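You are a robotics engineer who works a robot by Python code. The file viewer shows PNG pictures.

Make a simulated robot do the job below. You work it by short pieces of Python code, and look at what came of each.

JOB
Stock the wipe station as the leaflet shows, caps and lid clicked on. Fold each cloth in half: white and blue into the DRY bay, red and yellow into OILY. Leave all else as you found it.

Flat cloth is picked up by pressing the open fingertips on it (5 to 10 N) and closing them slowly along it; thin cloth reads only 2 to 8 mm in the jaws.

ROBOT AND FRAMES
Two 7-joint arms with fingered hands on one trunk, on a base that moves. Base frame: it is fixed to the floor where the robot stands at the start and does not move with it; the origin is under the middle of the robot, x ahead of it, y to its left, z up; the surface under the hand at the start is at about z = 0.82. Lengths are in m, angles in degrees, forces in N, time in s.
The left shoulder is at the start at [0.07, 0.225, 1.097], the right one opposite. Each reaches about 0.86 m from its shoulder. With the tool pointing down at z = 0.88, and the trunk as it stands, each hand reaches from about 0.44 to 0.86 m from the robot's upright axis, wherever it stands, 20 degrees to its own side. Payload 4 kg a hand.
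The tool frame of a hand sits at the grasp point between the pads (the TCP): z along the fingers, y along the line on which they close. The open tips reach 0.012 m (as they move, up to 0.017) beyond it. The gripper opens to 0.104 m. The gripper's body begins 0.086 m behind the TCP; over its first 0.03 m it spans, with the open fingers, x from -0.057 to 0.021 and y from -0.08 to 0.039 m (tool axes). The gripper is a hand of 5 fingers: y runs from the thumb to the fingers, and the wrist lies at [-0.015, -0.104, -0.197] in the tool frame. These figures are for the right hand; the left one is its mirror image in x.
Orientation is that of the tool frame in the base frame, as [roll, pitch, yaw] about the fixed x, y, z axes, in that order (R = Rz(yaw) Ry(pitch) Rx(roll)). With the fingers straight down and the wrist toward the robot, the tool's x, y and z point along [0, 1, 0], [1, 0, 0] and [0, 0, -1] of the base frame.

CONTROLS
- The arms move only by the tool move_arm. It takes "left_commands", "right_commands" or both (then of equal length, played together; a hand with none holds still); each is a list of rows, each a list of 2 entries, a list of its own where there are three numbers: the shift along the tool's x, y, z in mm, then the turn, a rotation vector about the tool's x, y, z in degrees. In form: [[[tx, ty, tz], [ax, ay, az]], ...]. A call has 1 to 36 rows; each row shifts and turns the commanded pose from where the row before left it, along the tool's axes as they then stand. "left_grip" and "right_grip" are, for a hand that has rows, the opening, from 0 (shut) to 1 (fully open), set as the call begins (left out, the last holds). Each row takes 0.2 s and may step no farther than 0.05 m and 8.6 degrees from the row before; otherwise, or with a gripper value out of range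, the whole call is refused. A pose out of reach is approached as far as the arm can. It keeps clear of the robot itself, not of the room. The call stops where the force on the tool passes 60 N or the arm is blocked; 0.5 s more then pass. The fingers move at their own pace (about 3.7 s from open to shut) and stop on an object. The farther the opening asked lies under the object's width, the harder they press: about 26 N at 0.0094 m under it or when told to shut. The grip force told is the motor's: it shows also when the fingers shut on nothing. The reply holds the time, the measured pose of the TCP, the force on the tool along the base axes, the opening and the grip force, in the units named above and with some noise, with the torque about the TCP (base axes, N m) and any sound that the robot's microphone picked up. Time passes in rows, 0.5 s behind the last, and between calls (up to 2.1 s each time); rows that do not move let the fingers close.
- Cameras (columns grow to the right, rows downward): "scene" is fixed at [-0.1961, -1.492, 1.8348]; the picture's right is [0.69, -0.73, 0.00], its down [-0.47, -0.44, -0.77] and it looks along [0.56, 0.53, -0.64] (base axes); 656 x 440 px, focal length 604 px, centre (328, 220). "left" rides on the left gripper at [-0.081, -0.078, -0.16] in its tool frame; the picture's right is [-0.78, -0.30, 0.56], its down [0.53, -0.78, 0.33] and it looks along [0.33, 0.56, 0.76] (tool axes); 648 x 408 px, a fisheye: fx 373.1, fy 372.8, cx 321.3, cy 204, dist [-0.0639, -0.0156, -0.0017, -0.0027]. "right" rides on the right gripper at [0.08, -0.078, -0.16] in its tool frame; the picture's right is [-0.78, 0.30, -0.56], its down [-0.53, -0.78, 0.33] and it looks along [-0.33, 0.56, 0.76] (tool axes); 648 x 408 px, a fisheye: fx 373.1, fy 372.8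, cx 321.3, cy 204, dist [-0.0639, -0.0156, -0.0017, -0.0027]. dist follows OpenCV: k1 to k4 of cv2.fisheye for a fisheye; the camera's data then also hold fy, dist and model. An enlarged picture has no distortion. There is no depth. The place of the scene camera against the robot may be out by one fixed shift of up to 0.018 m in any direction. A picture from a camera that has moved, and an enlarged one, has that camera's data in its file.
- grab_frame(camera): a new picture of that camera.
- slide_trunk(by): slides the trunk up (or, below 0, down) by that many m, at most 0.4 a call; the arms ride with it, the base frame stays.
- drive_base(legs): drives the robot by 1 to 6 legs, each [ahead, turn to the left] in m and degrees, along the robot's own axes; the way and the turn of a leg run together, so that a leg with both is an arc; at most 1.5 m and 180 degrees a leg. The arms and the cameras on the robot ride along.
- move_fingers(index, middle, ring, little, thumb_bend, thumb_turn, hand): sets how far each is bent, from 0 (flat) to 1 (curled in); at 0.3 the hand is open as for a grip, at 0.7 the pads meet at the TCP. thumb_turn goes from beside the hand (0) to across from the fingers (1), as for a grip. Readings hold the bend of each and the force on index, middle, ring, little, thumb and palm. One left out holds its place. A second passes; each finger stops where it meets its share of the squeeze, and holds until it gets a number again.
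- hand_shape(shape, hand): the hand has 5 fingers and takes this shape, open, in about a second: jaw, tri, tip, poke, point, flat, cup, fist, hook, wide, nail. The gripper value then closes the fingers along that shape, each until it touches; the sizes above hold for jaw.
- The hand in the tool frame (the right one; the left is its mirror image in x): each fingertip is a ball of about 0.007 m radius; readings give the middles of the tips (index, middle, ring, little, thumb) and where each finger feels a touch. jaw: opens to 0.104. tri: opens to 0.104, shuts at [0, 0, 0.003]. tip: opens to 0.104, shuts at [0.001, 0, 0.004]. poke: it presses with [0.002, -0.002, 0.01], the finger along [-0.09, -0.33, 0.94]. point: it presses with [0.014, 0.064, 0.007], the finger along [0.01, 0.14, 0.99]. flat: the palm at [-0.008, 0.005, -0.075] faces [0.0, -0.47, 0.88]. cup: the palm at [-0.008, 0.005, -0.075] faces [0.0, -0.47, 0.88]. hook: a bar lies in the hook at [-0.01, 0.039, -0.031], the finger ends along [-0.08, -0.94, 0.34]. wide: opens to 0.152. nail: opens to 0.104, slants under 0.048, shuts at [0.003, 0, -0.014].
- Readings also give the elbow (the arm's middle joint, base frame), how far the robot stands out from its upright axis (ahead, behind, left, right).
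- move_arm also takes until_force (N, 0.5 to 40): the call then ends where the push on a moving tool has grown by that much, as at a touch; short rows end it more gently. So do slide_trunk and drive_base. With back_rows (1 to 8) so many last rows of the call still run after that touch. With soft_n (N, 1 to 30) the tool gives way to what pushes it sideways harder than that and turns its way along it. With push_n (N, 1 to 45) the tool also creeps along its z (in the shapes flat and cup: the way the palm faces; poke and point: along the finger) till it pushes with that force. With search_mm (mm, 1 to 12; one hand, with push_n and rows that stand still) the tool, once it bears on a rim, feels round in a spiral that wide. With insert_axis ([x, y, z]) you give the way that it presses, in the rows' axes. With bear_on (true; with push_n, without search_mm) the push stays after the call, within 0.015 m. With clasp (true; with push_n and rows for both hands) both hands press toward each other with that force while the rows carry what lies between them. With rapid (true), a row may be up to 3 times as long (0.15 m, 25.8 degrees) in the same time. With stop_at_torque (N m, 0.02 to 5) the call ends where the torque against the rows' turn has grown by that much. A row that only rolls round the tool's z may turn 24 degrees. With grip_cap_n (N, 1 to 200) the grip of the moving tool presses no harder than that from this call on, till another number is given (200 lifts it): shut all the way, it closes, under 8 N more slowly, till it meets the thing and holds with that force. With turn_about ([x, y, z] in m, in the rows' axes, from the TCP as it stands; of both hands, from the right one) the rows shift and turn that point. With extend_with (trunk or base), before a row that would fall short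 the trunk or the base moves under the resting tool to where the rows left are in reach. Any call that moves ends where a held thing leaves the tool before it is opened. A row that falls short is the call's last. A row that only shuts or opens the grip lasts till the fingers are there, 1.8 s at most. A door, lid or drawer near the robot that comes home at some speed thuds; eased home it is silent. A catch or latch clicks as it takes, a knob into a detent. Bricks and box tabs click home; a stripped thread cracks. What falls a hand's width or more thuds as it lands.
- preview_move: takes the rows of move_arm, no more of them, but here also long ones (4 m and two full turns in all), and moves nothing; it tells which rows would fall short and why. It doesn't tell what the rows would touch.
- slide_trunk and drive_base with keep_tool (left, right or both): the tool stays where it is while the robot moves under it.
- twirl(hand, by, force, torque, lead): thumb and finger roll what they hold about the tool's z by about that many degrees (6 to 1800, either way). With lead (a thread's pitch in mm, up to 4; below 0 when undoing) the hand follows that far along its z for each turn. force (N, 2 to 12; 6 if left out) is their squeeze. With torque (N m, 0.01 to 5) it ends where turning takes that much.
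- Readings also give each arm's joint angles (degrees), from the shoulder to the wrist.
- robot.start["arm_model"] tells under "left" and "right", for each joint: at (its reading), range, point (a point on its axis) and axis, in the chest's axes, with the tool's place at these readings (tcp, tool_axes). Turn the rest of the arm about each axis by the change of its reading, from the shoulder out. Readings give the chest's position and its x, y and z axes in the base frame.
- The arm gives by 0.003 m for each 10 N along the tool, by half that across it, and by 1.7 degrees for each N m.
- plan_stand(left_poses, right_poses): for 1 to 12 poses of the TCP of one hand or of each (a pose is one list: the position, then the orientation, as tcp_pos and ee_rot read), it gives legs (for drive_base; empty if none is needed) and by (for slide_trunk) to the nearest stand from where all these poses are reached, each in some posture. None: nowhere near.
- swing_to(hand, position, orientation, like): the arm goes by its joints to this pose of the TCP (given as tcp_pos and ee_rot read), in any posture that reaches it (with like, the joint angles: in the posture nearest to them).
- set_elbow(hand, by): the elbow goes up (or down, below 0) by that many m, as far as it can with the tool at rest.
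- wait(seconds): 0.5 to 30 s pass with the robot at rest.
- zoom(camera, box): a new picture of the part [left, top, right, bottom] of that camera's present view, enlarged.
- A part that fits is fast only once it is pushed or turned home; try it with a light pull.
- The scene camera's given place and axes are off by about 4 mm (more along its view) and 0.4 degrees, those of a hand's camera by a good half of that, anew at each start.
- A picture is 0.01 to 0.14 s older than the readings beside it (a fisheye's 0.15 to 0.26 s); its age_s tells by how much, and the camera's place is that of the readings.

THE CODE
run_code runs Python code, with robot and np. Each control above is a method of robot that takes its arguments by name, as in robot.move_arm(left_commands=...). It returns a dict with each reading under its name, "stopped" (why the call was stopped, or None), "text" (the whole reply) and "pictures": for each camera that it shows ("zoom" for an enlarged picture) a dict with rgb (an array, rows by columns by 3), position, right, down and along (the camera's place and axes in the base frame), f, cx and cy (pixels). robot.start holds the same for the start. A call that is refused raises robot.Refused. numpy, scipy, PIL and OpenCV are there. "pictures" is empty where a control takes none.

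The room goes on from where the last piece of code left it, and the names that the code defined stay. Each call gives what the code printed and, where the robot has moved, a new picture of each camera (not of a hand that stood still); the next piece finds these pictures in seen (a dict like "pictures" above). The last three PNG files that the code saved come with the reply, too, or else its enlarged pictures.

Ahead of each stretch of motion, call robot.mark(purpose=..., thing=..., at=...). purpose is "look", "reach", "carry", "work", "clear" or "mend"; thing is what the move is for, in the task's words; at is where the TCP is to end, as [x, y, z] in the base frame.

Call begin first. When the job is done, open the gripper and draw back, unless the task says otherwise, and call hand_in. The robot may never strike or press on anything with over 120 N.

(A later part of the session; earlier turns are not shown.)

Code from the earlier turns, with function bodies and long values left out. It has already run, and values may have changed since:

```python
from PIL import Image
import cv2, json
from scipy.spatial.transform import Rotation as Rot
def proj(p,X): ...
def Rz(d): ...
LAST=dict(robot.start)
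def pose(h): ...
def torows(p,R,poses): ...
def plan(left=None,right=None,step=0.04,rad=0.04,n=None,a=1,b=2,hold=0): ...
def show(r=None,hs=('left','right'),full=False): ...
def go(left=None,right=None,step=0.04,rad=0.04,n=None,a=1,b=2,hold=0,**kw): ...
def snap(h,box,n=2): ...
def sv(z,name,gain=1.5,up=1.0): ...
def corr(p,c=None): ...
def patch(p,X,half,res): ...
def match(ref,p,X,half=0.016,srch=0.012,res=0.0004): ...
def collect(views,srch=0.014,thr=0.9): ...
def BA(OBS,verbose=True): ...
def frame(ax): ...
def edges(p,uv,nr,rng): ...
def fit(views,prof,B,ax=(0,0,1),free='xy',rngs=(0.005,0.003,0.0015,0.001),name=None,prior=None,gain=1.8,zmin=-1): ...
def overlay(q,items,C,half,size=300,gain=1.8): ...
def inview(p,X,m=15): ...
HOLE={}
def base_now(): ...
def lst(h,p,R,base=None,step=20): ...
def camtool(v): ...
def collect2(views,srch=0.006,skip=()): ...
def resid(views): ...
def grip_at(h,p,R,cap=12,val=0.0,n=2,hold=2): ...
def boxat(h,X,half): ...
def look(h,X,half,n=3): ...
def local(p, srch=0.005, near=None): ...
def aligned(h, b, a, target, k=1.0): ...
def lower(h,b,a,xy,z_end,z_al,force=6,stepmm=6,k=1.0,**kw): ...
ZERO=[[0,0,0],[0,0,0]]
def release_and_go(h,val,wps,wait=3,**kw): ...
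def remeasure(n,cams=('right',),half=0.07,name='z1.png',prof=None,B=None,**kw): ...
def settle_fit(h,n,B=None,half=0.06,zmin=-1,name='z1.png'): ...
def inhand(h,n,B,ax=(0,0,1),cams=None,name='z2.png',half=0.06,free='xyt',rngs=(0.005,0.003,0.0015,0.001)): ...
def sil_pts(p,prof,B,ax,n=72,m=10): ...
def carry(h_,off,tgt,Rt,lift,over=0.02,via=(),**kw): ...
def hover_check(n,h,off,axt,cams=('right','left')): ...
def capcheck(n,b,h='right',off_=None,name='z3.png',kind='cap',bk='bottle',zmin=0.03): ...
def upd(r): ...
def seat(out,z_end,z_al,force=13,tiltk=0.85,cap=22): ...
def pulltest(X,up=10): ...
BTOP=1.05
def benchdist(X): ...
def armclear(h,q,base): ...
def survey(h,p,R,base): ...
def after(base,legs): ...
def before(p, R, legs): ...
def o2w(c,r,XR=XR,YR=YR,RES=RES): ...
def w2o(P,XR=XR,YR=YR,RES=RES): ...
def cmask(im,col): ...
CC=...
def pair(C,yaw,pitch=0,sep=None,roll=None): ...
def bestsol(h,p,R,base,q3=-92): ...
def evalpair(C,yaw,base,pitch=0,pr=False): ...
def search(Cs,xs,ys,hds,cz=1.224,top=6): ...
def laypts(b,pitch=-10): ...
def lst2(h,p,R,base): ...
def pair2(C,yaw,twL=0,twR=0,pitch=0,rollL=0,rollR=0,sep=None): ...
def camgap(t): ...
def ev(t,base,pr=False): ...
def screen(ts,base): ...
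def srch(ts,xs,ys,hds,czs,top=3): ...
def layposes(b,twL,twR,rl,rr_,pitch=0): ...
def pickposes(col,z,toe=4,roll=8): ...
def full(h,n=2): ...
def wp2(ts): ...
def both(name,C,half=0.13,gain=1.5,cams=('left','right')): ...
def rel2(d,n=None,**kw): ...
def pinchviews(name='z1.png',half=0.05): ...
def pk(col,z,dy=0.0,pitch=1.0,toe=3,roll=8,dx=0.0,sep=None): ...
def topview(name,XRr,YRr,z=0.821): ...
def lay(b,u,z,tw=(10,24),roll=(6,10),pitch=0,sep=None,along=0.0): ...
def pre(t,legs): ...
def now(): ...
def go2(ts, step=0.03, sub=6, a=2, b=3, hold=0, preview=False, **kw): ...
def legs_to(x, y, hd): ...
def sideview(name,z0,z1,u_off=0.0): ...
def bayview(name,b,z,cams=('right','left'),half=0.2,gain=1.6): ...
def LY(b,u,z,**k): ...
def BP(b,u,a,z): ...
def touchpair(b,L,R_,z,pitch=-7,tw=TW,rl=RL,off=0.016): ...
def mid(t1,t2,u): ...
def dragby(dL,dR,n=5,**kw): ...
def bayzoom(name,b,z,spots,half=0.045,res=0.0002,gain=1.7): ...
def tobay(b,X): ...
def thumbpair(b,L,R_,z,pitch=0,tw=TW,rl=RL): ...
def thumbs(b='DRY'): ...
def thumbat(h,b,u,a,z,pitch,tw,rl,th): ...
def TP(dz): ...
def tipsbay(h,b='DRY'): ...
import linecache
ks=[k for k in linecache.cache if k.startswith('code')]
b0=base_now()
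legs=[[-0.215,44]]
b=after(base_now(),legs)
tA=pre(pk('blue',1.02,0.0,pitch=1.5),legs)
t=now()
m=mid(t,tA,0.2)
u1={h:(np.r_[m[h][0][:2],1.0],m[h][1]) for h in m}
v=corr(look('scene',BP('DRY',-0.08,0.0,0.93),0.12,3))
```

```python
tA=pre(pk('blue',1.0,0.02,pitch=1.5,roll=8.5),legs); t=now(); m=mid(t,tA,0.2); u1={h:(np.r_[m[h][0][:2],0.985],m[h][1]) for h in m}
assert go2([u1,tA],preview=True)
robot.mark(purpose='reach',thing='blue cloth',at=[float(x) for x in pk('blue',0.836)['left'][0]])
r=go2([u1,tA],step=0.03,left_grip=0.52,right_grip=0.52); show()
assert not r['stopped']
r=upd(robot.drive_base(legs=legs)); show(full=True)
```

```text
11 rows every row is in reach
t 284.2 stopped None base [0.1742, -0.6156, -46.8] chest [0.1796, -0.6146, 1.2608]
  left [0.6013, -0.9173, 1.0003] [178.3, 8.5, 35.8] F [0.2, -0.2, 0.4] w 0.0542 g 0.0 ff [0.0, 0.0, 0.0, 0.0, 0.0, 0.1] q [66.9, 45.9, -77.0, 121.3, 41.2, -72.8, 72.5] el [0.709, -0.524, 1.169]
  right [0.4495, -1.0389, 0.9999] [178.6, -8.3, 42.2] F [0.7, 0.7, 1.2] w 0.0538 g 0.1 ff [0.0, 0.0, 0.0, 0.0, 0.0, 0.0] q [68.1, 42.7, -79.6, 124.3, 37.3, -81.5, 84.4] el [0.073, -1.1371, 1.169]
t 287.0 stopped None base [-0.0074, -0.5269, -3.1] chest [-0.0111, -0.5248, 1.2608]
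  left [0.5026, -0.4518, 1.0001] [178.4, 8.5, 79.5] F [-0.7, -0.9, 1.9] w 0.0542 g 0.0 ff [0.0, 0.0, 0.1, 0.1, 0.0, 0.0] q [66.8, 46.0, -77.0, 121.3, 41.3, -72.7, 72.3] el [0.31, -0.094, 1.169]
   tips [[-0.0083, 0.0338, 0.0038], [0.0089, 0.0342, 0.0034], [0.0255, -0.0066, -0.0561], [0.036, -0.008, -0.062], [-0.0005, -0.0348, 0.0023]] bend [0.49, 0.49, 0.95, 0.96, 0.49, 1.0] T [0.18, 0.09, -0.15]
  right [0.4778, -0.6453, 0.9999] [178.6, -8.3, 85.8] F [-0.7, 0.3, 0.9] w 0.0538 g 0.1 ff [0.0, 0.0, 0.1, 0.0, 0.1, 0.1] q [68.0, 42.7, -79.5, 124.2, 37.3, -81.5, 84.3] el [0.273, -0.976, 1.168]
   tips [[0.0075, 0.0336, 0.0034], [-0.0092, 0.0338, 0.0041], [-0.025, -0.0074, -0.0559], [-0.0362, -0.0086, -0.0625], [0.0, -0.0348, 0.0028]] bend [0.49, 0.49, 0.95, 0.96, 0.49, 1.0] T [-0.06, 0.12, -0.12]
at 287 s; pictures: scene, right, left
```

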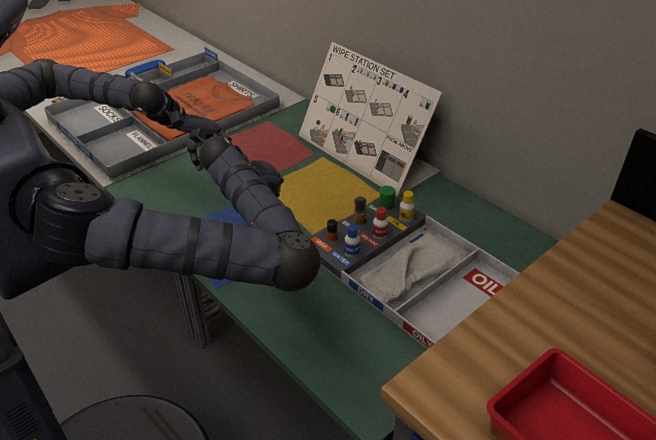

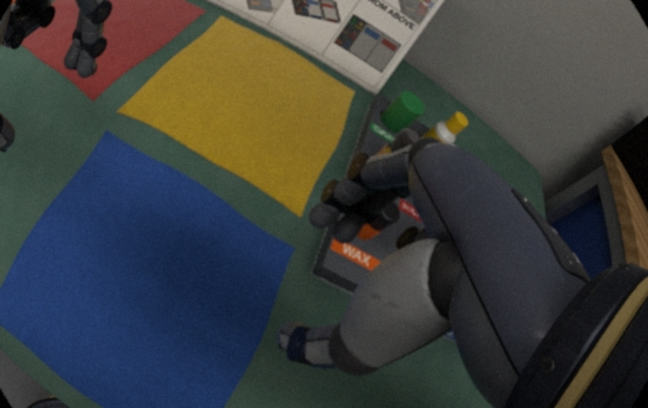

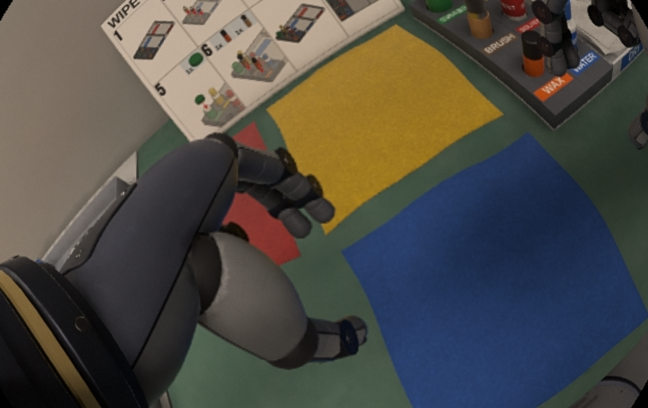

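```python
def clothview(col,name,z=0.8215,half=0.18,res=0.0007):
    c,yaw=CC[col]; Q=Rz(yaw); ims=[]; out=[]
    for cam,box,g in(('right',[0,0,450,408],1.6),('left',[200,0,648,408],1.4)):
        v=corr(snap(cam,box,2))
        f=np.arange(half,-half,-res); l=np.arange(half,-half,-res); Lf,Ff=np.meshgrid(l,f)
        X=np.r_[c,z]+Ff[...,None]*Q[:,0]+Lf[...,None]*Q[:,1]; uv=proj(v,X.reshape(-1,3)).reshape(*Ff.shape,2).astype(np.float32)
        im=cv2.remap(np.clip(v['rgb']*g,0,255).astype(np.uint8),uv[...,0],uv[...,1],cv2.INTER_CUBIC)
        m=cmask(im,col); n_,lab=cv2.connectedComponents(m.astype(np.uint8)); k=lab[len(f)//2,len(l)//2]; m=(lab==k)&(k>0)
        d={}
        for nm,ll in(('L',0.095),('M',0),('R',-0.095)):
            j=int((half-ll)/res); w=np.where(m[:,j])[0]
            if len(w): d[nm]=(round(f[w.min()],4),round(f[w.max()],4))
        for nm,ff in(('far',0.095),('mid',0),('near',-0.095)):
            i=int((half-ff)/res); w=np.where(m[i])[0]
            if len(w): d[nm]=(round(l[w.min()],4),round(l[w.max()],4))
        print(cam,{k:tuple(map(float,x)) for k,x in d.items()}); out.append(d)
        a=int((half-0.125)/res); b=int((half+0.125)/res); o=im.copy(); cv2.rectangle(o,(a,a),(b,b),(255,255,255),1); cv2.line(o,(0,(a+b)//2),(len(l),(a+b)//2),(255,255,255),1)
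        ims.append(cv2.addWeighted(im,0.5,o,0.5,0))
    Image.fromarray(np.hstack(ims)).save(name); return out
o=clothview('blue','z1.png')
```

```text
right {'L': (0.1247, -0.1259), 'M': (0.1317, -0.1245), 'R': (0.1233, -0.1266), 'far': (0.1247, -0.1252), 'mid': (0.1261, -0.1308), 'near': (0.1268, -0.1224)}
left {'L': (0.1226, -0.1259), 'M': (0.1303, -0.1245), 'R': (0.1219, -0.1266), 'far': (0.1233, -0.1252), 'mid': (0.124, -0.1301), 'near': (0.1247, -0.1224)}
at 287 s; pictures: z1.png
```

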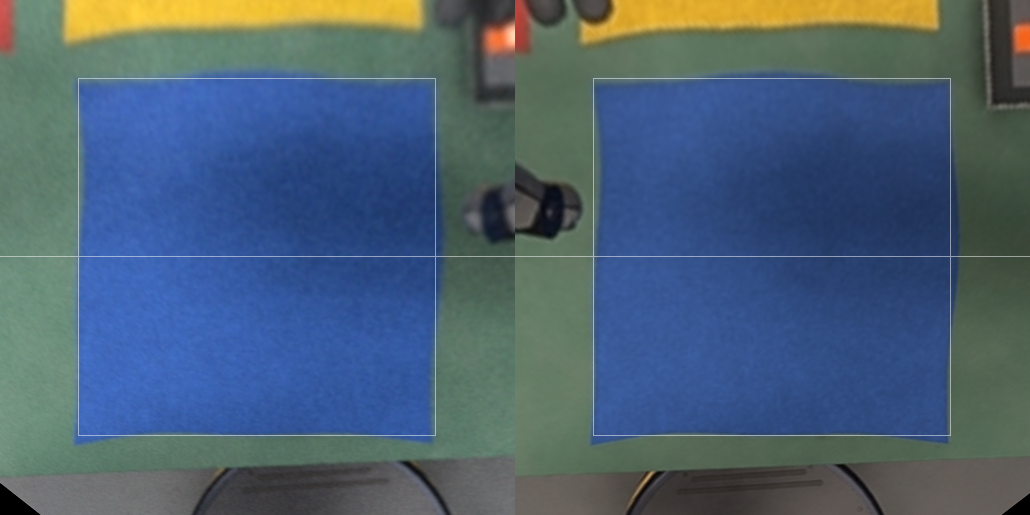

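```python
def pk2(col,z,dy=0.0,dx=0.0,pitch=1.5,roll=8.5): return pk(col,z,dy,pitch=pitch,dx=dx,roll=roll)
def tipz(): return {h:(pose(h)[0]+np.array(LAST[h+'_fingertips'])[[0,1,4]]@pose(h)[1].T)[:,2].round(4) for h in('left','right')}
ts=[pk2('blue',0.87,-0.001,-0.002),pk2('blue',0.8365,-0.001,-0.002)]
assert go2(ts,preview=True)
r=go2(ts,step=0.03,b=4)
robot.mark(purpose='work',thing='blue cloth',at=[float(x) for x in pk2('blue',0.834,-0.027)['left'][0]])
r=upd(robot.move_arm(left_commands=[ZERO]*7,right_commands=[ZERO]*7,push_n=8)); show(full=True); print(tipz())
print({k:v for k,v in LAST.items() if 'touch' in k})
pinchviews(half=0.055)
```

```text
9 rows every row is in reach
t 291.2 stopped None base [-0.0074, -0.5269, -3.1] chest [-0.0118, -0.5252, 1.2601]
  left [0.4816, -0.4512, 0.8331] [178.6, 8.5, 79.5] F [-0.8, 1.5, 7.1] w 0.0546 g 0.1 ff [0.1, 0.0, 0.0, 0.1, 0.1, 0.0] q [48.9, 43.0, -84.9, 110.0, 17.9, -57.7, 78.7] el [0.277, -0.105, 1.094]
   tips [[-0.0083, 0.0338, 0.0038], [0.0089, 0.0342, 0.0034], [0.0255, -0.0066, -0.0561], [0.036, -0.008, -0.062], [0.0006, -0.0348, 0.0035]] bend [0.49, 0.49, 0.95, 0.96, 0.49, 1.0] T [0.3, 0.24, -0.13]
  right [0.458, -0.6435, 0.8331] [178.4, -8.3, 85.8] F [-0.5, -3.6, 7.3] w 0.0538 g 0.1 ff [0.0, 0.0, 0.0, 0.1, 0.0, 0.0] q [50.2, 40.0, -88.8, 112.4, 13.1, -67.1, 91.1] el [0.24, -0.962, 1.091]
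   tips [[0.0075, 0.0336, 0.0034], [-0.0092, 0.0338, 0.0041], [-0.025, -0.0074, -0.0559], [-0.0362, -0.0086, -0.0625], [0.0, -0.0348, 0.0028]] bend [0.49, 0.49, 0.95, 0.96, 0.49, 1.0] T [0.03, 0.09, 0.0]
{'left': array([0.8314, 0.8292, 0.8287]), 'right': array([0.8317, 0.8287, 0.8294])}
{}
at 291 s; pictures: scene, right, left, z1.png
```

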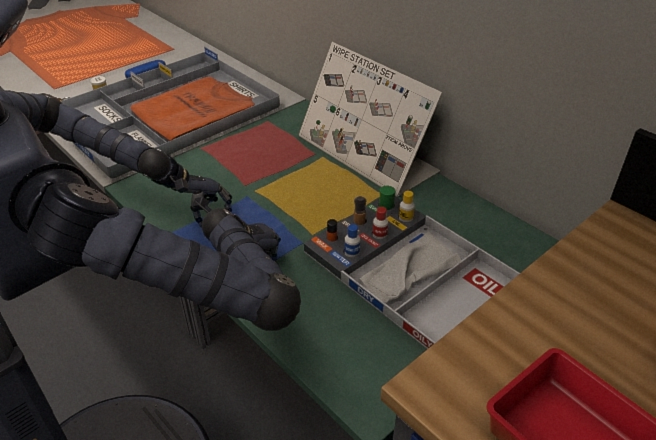

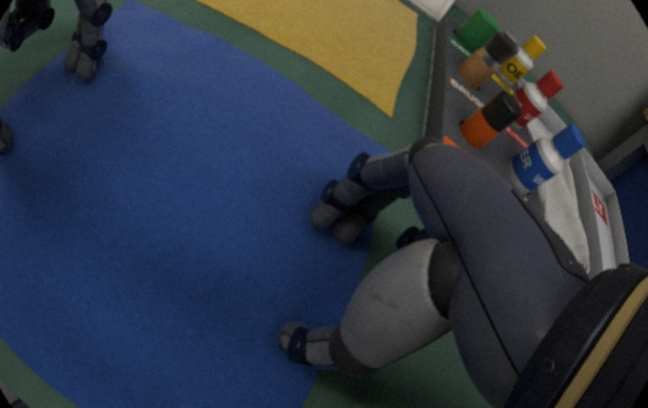

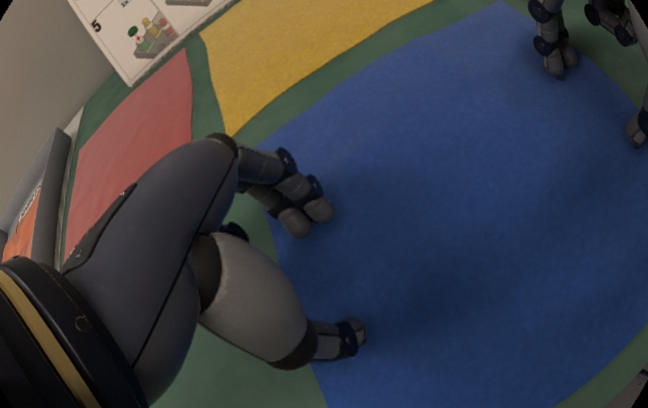

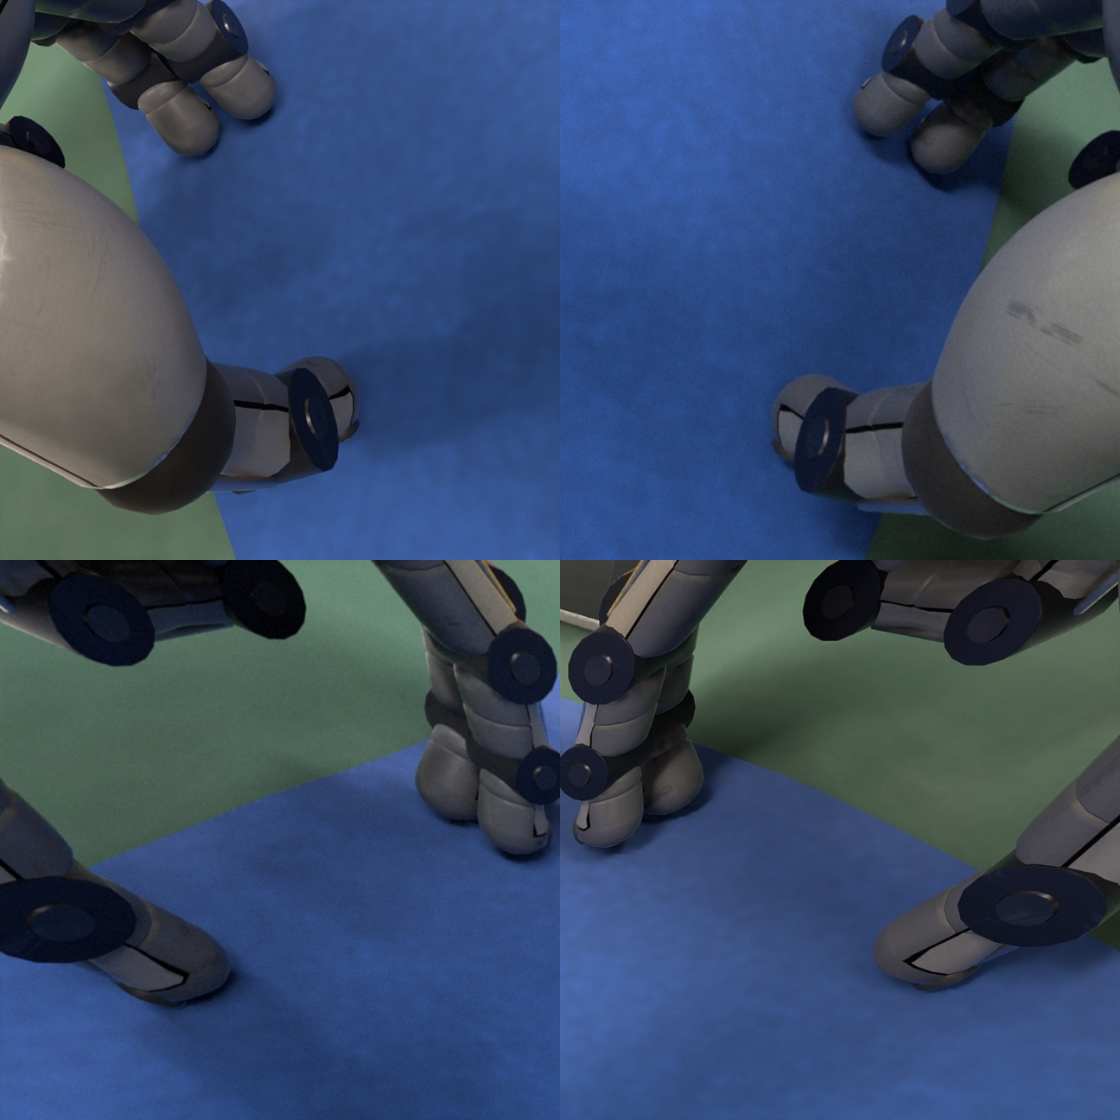

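```python
def gather(col,dp,total=0.025,n=10,tail=3,push=8):
    d=-Rz(CC[col][1])[:,0]; c={}
    for h in('left','right'):
        p,R=pose(h); P=[]
        for i in range(1,n+1):
            P.append((p+d*total*i/n,R@Rot.from_rotvec([dp[h]*min(i/2,1),0,0],degrees=True).as_matrix()))
        c[h+'_commands']=torows(p,R,P)+[ZERO]*tail
    return upd(robot.move_arm(**c,push_n=push,left_grip=0.0,right_grip=0.0,grip_cap_n=13))
r=gather('blue',{'left':0.8,'right':0.2}); show(full=True); print(tipz())
pinchviews(half=0.05); o=clothview('blue','z2.png')
```

```text
t 294.3 stopped None base [-0.0075, -0.5269, -3.1] chest [-0.0117, -0.5256, 1.2601]
  left [0.4581, -0.4491, 0.8324] [178.9, 8.7, 79.4] F [2.7, -1.8, 4.5] w 0.0043 g 12.9 ff [0.0, 1.3, 0.0, 0.1, 0.0, 0.1] q [46.7, 44.6, -84.9, 114.0, 15.5, -59.4, 80.4] el [0.266, -0.097, 1.091]
   tips [[-0.0086, 0.0008, 0.0042], [0.0085, 0.0255, 0.0022], [0.0252, -0.0073, -0.057], [0.036, -0.0076, -0.0623], [0.0011, -0.0006, 0.001]] bend [0.7, 0.57, 0.96, 0.97, 0.72, 1.0] T [0.12, 0.14, -0.06]
  right [0.4329, -0.6401, 0.8331] [178.6, -8.7, 86.4] F [-2.6, -1.5, 10.3] w 0.0144 g 0.1 ff [0.1, 0.1, 0.1, 0.0, 0.0, 0.0] q [48.0, 41.3, -89.1, 116.5, 10.5, -69.0, 92.4] el [0.229, -0.967, 1.086]
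   tips [[0.008, -0.001, 0.0029], [-0.009, 0.0415, 0.004], [-0.025, -0.0074, -0.0559], [-0.0362, -0.0086, -0.0625], [-0.0009, -0.0101, 0.0035]] bend [0.71, 0.44, 0.95, 0.96, 0.69, 1.0] T [0.07, 0.27, -0.2]
{'left': array([0.8296, 0.8294, 0.8312]), 'right': array([0.8314, 0.8288, 0.8293])}
right {'L': (0.0946, -0.1196), 'M': (0.11, -0.1224), 'R': (0.1128, -0.1259), 'far': (0.0939, -0.1154), 'mid': (0.1072, -0.128), 'near': (0.1268, -0.1224)}
left {'L': (0.0911, -0.1196), 'M': (0.1058, -0.1224), 'R': (0.1072, -0.1259), 'far': (0.0659, -0.1126), 'mid': (0.0855, -0.114), 'near': (0.124, -0.121)}
at 294 s; pictures: scene, right, left, z1.png, z2.png
```

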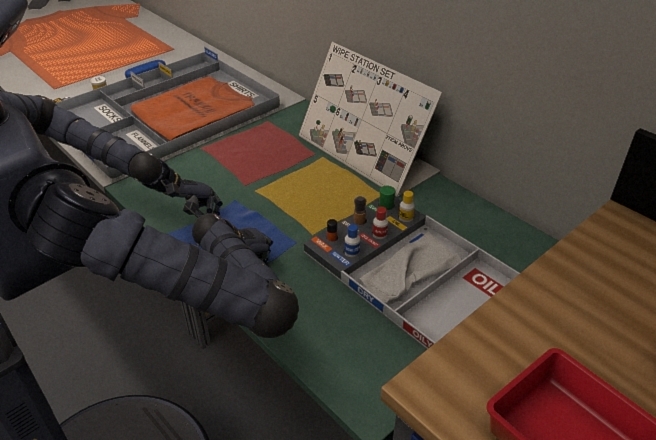

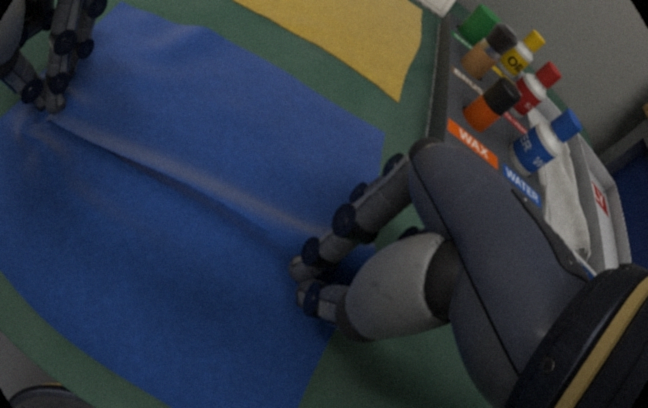

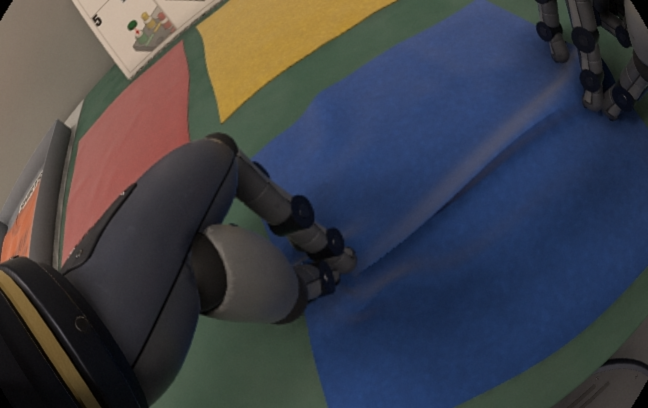

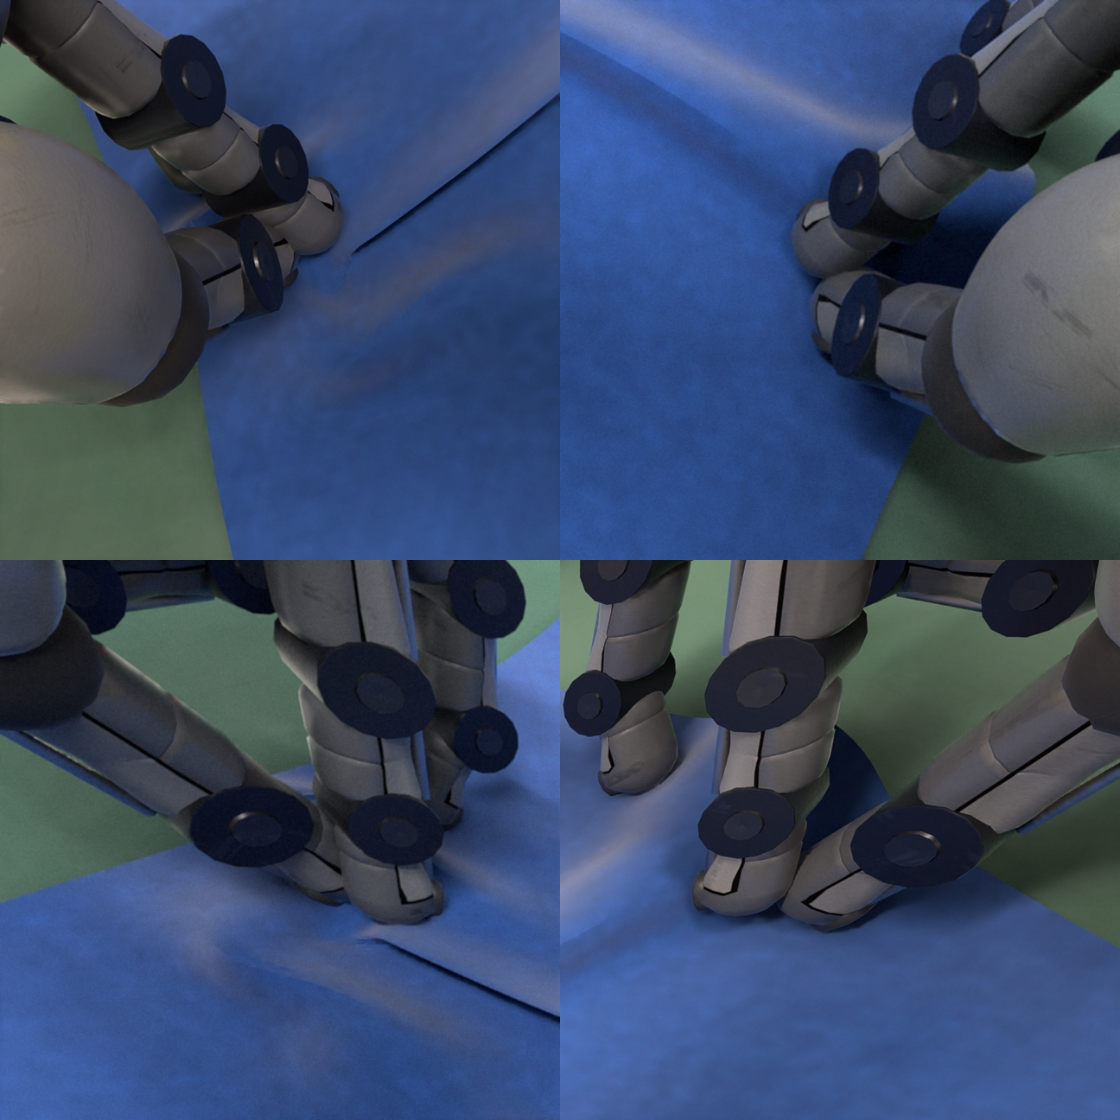

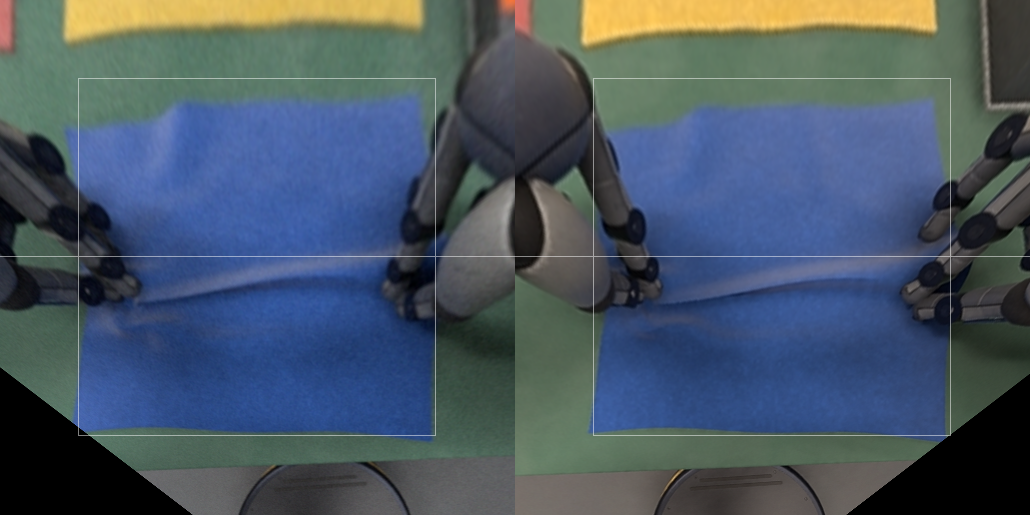

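```python
robot.mark(purpose='mend',thing='blue cloth',at=[float(x) for x in pk2('blue',0.834)['left'][0]])
d=Rz(CC['blue'][1])[:,0]; c={}
for h in('left','right'):
    p,R=pose(h); c[h+'_commands']=torows(p,R,[(p+d*0.026*i/10,R) for i in range(1,11)])+[ZERO]*2
r=upd(robot.move_arm(**c,push_n=6,left_grip=0.58,right_grip=0.58,grip_cap_n=26)); show(full=True); print(tipz())
pinchviews(half=0.06); o=clothview('blue','z2.png')
```

```text
t 297.4 stopped None base [-0.0075, -0.5269, -3.1] chest [-0.0121, -0.5249, 1.2601]
  left [0.4819, -0.4506, 0.8331] [179.1, 8.6, 79.5] F [-4.1, -0.2, 6.5] w 0.0651 g 0.1 ff [0.0, 2.5, 0.0, 0.0, 0.1, 0.0] q [48.5, 42.9, -84.0, 109.7, 18.9, -57.6, 77.7] el [0.276, -0.105, 1.093]
   tips [[-0.0083, 0.037, 0.0038], [0.0093, 0.0379, 0.0042], [0.0259, -0.0065, -0.055], [0.0364, -0.0078, -0.0615], [-0.0004, -0.043, 0.0034]] bend [0.47, 0.46, 0.95, 0.96, 0.44, 0.99] T [0.17, -0.1, 0.0]
  right [0.4589, -0.6431, 0.8331] [178.6, -8.7, 86.2] F [0.2, 0.3, 7.4] w 0.0651 g 0.0 ff [0.1, 0.0, 0.0, 0.1, 0.0, 0.0] q [49.5, 40.3, -87.7, 112.2, 13.5, -66.2, 90.1] el [0.237, -0.963, 1.089]
   tips [[0.0086, 0.0366, 0.0035], [-0.008, 0.0386, 0.0045], [-0.0243, -0.007, -0.0546], [-0.0362, -0.0086, -0.0625], [0.0003, -0.042, 0.0036]] bend [0.47, 0.46, 0.95, 0.96, 0.43, 0.99] T [0.07, 0.23, -0.17]
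{'left': array([0.8312, 0.8281, 0.8291]), 'right': array([0.8318, 0.8284, 0.8286])}
right {'L': (0.1191, -0.114), 'M': (0.124, -0.1042), 'R': (0.1184, -0.0916), 'far': (0.1422, -0.1343), 'mid': (0.1177, -0.1287), 'near': (0.1135, -0.079)}
left {'L': (0.1177, -0.1133), 'M': (0.1226, -0.1042), 'R': (0.1163, -0.0909), 'far': (0.1457, -0.1189), 'mid': (0.1156, -0.1287), 'near': (0.1121, -0.0755)}
at 298 s; pictures: scene, right, left, z1.png, z2.png
```

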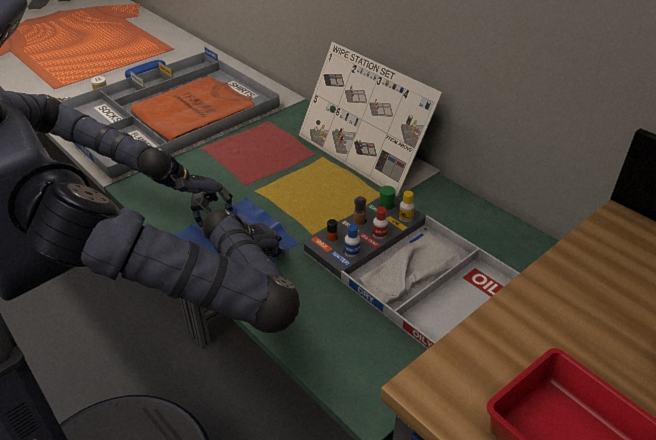

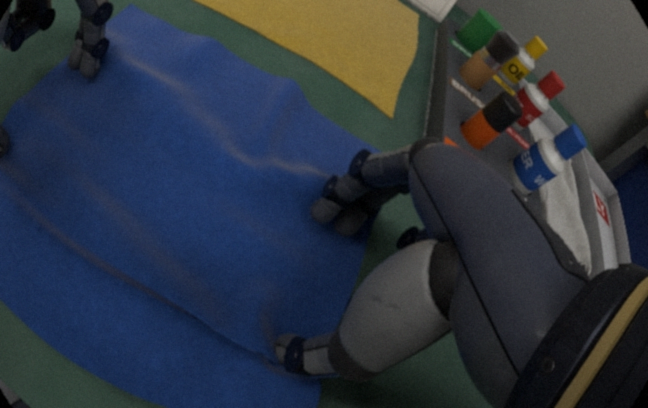

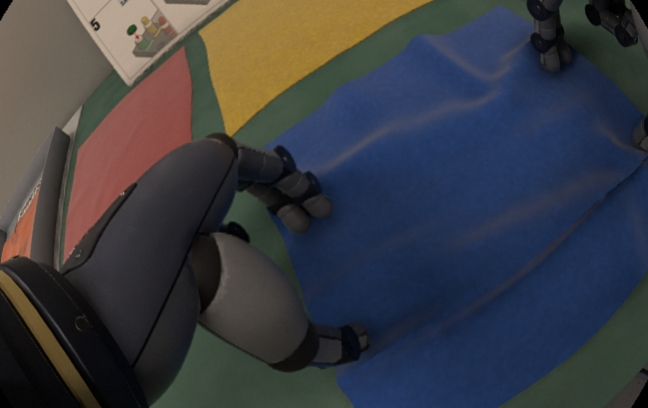

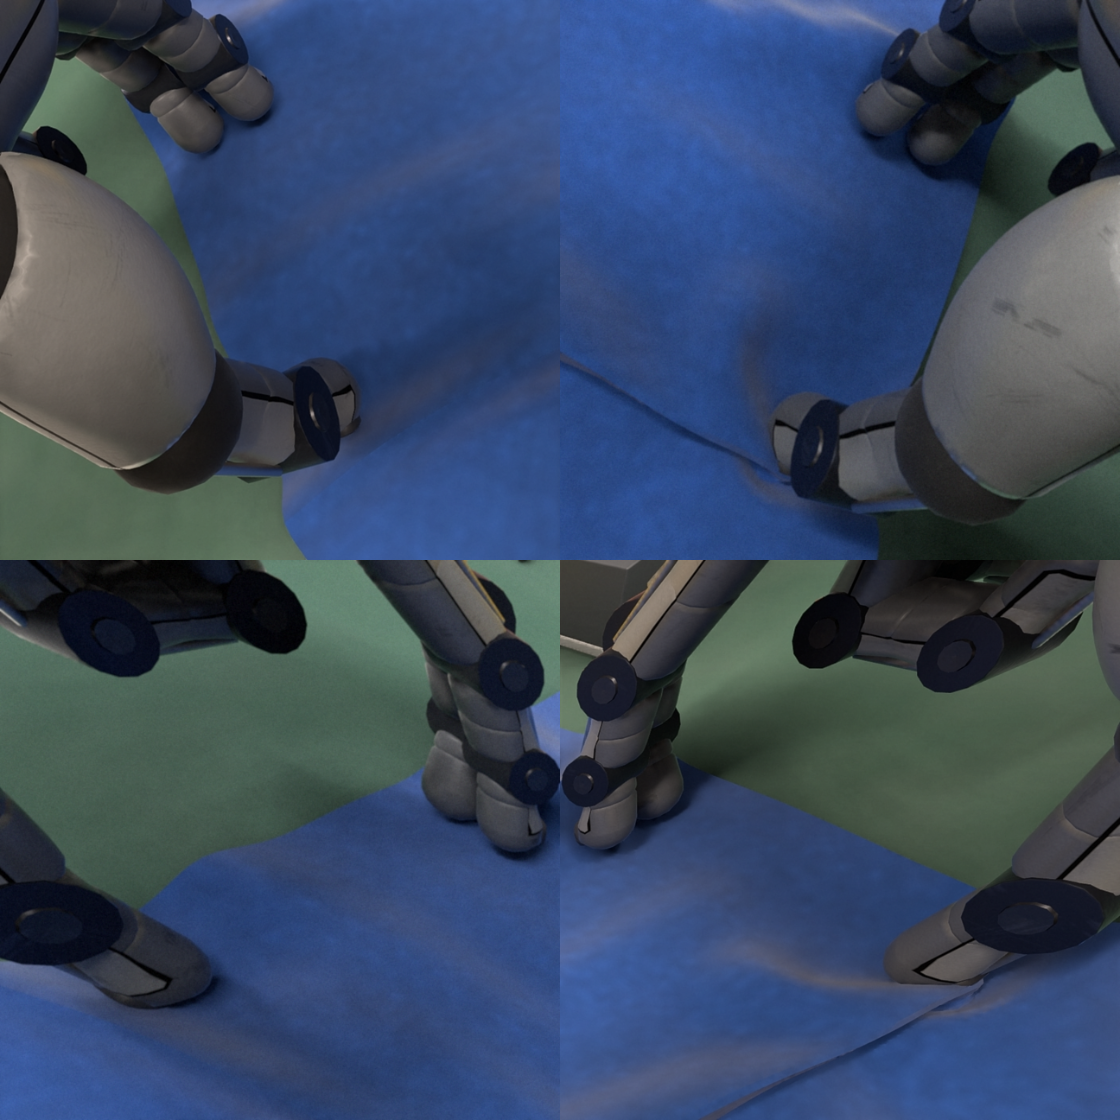

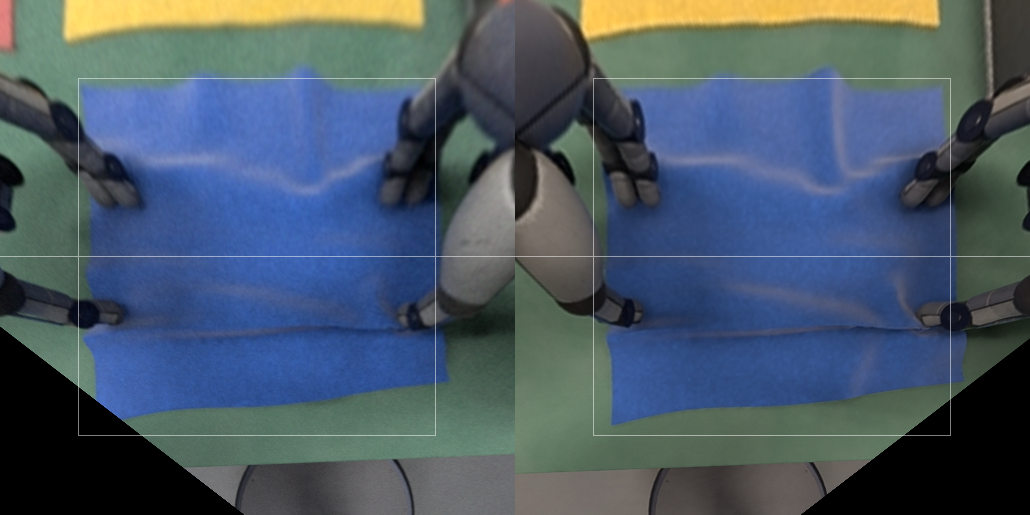

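```python
def pk3(col,z,dy,dx,pl,pr):
    return {'left':pk2(col,z,dy,dx,pitch=pl)['left'],'right':pk2(col,z,dy,dx,pitch=pr)['right']}
t=now(); up={h:(t[h][0]+[0,0,0.008],t[h][1]) for h in t}
r=go(**wp2([up]),n=2,a=0,b=0)
robot.mark(purpose='reach',thing='blue cloth',at=[float(x) for x in pk2('blue',0.834,0.002)['left'][0]])
c=plan(**wp2([pk3('blue',0.842,0.002,-0.002,0.3,0.6),pk3('blue',0.836,0.002,-0.002,0.3,0.6)]),n=3)
c={k:[ZERO]*5+v for k,v in c.items()}
r=upd(robot.move_arm(**c,left_grip=0.31,right_grip=0.31))
r=upd(robot.move_arm(left_commands=[ZERO]*7,right_commands=[ZERO]*7,push_n=6)); show(full=True); print(tipz())
pinchviews(half=0.05); o=clothview('blue','z2.png')
```

```text
t 303.8 stopped None base [-0.0074, -0.5269, -3.1] chest [-0.0116, -0.5254, 1.2601]
  left [0.4853, -0.4507, 0.8341] [179.3, 8.2, 80.1] F [0.1, 1.7, 6.2] w 0.032 g 0.0 ff [0.1, 0.1, 0.0, 0.1, 0.0, 0.1] q [48.6, 42.5, -83.5, 109.4, 19.4, -58.6, 77.4] el [0.277, -0.107, 1.092]
   tips [[-0.008, 0.0222, 0.0038], [0.009, 0.0215, 0.004], [0.0259, -0.0065, -0.055], [0.0357, -0.0088, -0.0603], [0.0, -0.0246, 0.0024]] bend [0.58, 0.58, 0.95, 0.96, 0.56, 1.0] T [0.06, -0.03, -0.11]
  right [0.4605, -0.6436, 0.8328] [179.1, -8.3, 85.8] F [-0.5, -2.3, 4.8] w 0.0316 g 0.0 ff [0.1, 0.0, 0.0, 0.1, 0.0, 0.0] q [49.4, 39.9, -87.2, 111.8, 14.2, -66.9, 89.4] el [0.238, -0.961, 1.088]
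   tips [[0.0084, 0.0228, 0.004], [-0.008, 0.0231, 0.0027], [-0.0243, -0.007, -0.0546], [-0.0374, -0.0079, -0.0617], [0.0003, -0.0239, 0.0025]] bend [0.57, 0.58, 0.95, 0.96, 0.58, 1.0] T [0.02, 0.02, -0.1]
{'left': array([0.8317, 0.8291, 0.8314]), 'right': array([0.8304, 0.8293, 0.83  ])}
right {'L': (0.1191, -0.1119), 'M': (0.1247, -0.1042), 'R': (0.1184, -0.0923), 'far': (0.1387, -0.1623), 'mid': (0.1163, -0.1273), 'near': (0.1128, -0.0804)}
left {'L': (0.1177, -0.1133), 'M': (0.1226, -0.1042), 'R': (0.1163, -0.0916), 'far': (0.0974, -0.1196), 'mid': (0.1149, -0.1294), 'near': (0.1121, -0.0783)}
at 304 s; pictures: scene, right, left, z1.png, z2.png
```

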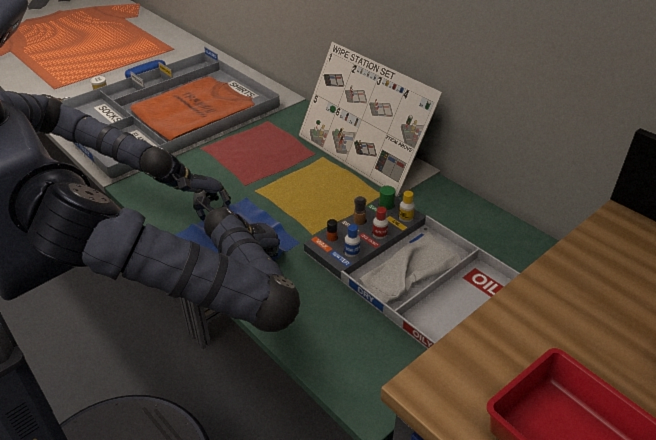

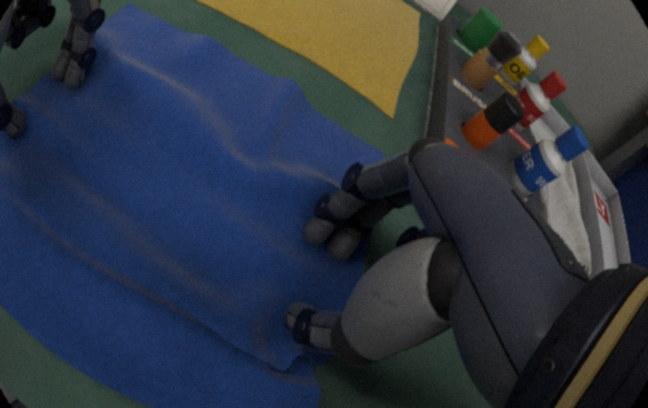

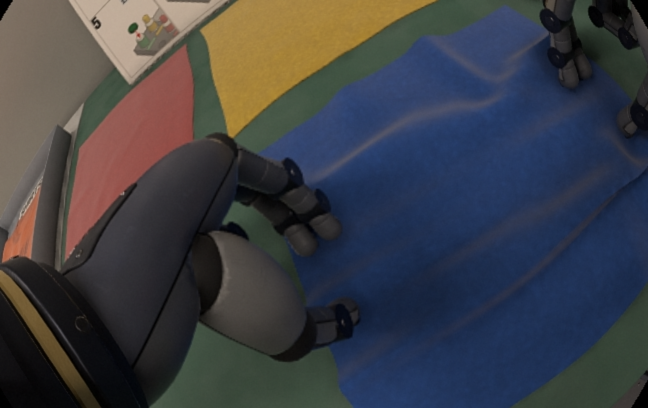

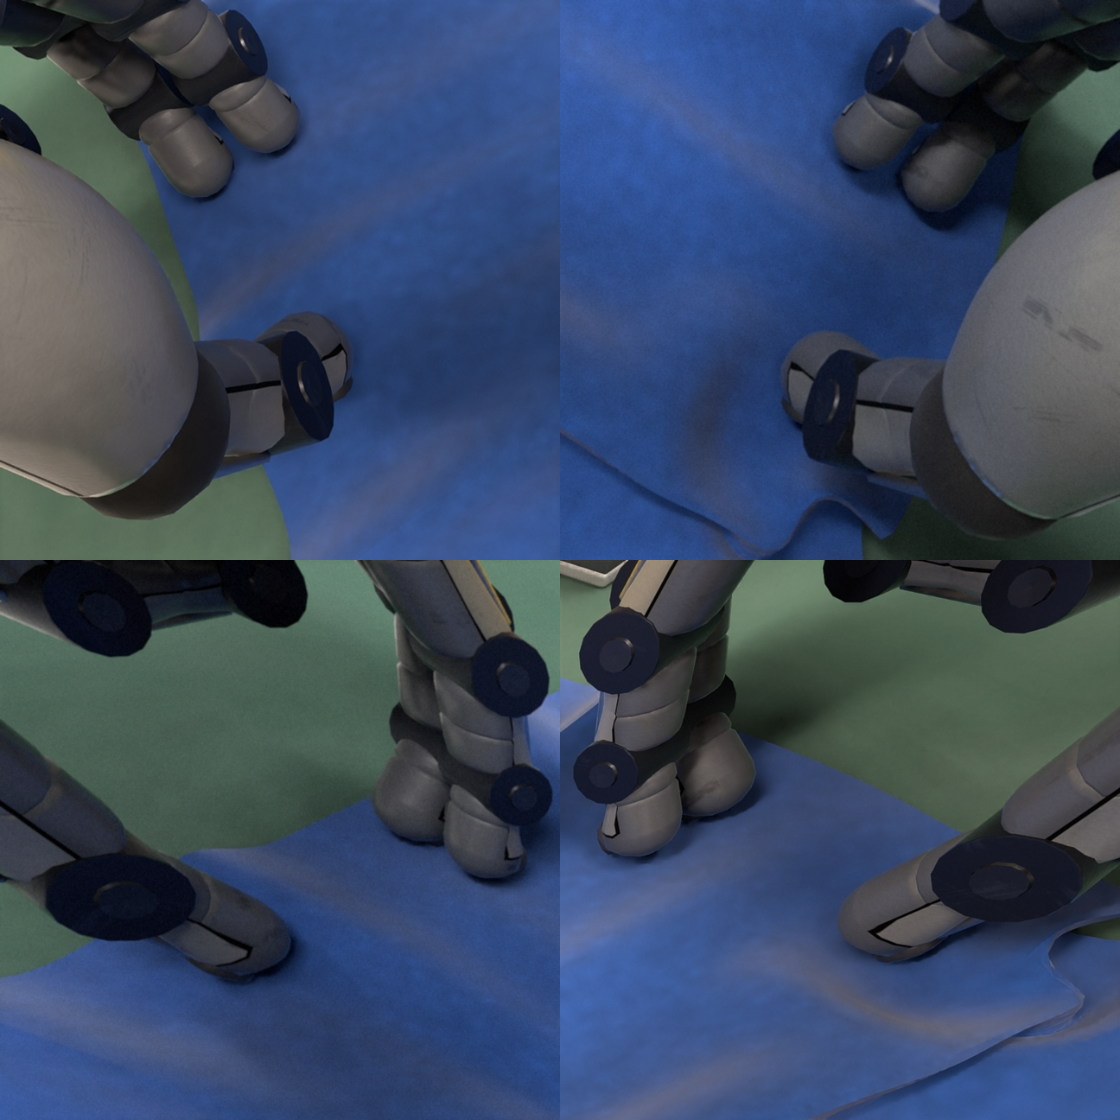

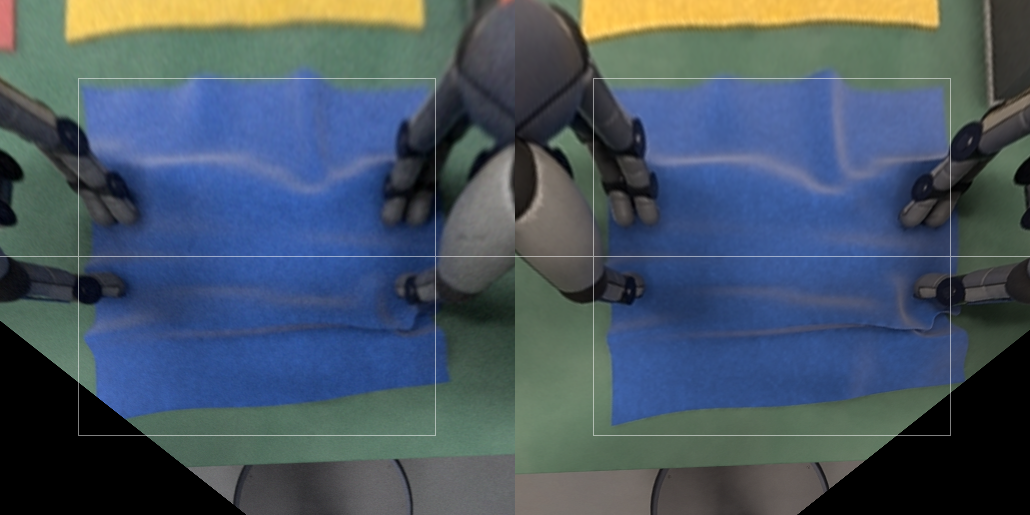

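```python
def gather(col,dp,total,n,tail,push,grip,cap):
    d=-Rz(CC[col][1])[:,0]; c={}
    for h in('left','right'):
        p,R=pose(h); P=[]
        for i in range(1,n+1):
            P.append((p+d*total*i/n,R@Rot.from_rotvec([dp[h]*min(i/2,1),0,0],degrees=True).as_matrix()))
        c[h+'_commands']=torows(p,R,P)+[ZERO]*tail
    return upd(robot.move_arm(**c,push_n=push,left_grip=grip,right_grip=grip,grip_cap_n=cap))
robot.mark(purpose='work',thing='blue cloth',at=[float(x) for x in pk2('blue',0.834,-0.012)['left'][0]])
r=gather('blue',{'left':-0.5,'right':0.0},0.012,4,1,6.5,0.10,26); show(full=True); print(tipz())
pinchviews(half=0.04); o=clothview('blue','z2.png')
```

```text
t 305.3 stopped None base [-0.0074, -0.5269, -3.1] chest [-0.0108, -0.5251, 1.2602]
  left [0.4732, -0.449, 0.8316] [179.0, 8.2, 80.1] F [1.8, -0.7, 5.6] w 0.009 g 6.1 ff [0.0, 0.0, 0.0, 0.0, 0.0, 0.1] q [47.1, 43.4, -83.6, 111.5, 17.1, -59.3, 78.7] el [0.271, -0.103, 1.089]
   tips [[-0.008, 0.009, 0.0017], [0.0099, 0.0099, 0.0005], [0.0248, -0.0078, -0.0633], [0.0361, -0.0065, -0.0679], [-0.0014, 0.0016, -0.0014]] bend [0.7, 0.7, 1.0, 1.0, 0.73, 1.0] T [0.21, 0.16, -0.03]
  right [0.4506, -0.6409, 0.8319] [179.0, -8.5, 86.0] F [3.1, -1.5, 7.2] w 0.0097 g 4.7 ff [0.0, 0.3, 0.0, 0.0, 0.0, 0.0] q [48.3, 40.2, -87.3, 113.4, 12.7, -67.9, 90.3] el [0.234, -0.962, 1.085]
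   tips [[0.0078, 0.0095, 0.0029], [-0.0089, 0.0099, 0.0019], [-0.0255, -0.0064, -0.0624], [-0.0359, -0.0085, -0.068], [0.0021, -0.004, 0.0005]] bend [0.69, 0.69, 1.0, 1.0, 0.68, 1.0] T [0.1, 0.24, -0.02]
{'left': array([0.8312, 0.8299, 0.8332]), 'right': array([0.8303, 0.8289, 0.8316])}
right {'L': (0.103, -0.1091), 'M': (0.1149, -0.1042), 'R': (0.1058, -0.0944), 'far': (0.1261, -0.121), 'mid': (0.0862, -0.086), 'near': (0.1163, -0.1021)}
left {'L': (0.1016, -0.1084), 'M': (0.1121, -0.1035), 'R': (0.103, -0.0937), 'far': (0.1156, -0.1245), 'mid': (0.0813, -0.0881), 'near': (0.1149, -0.0923)}
at 306 s; pictures: scene, right, left, z1.png, z2.png
```

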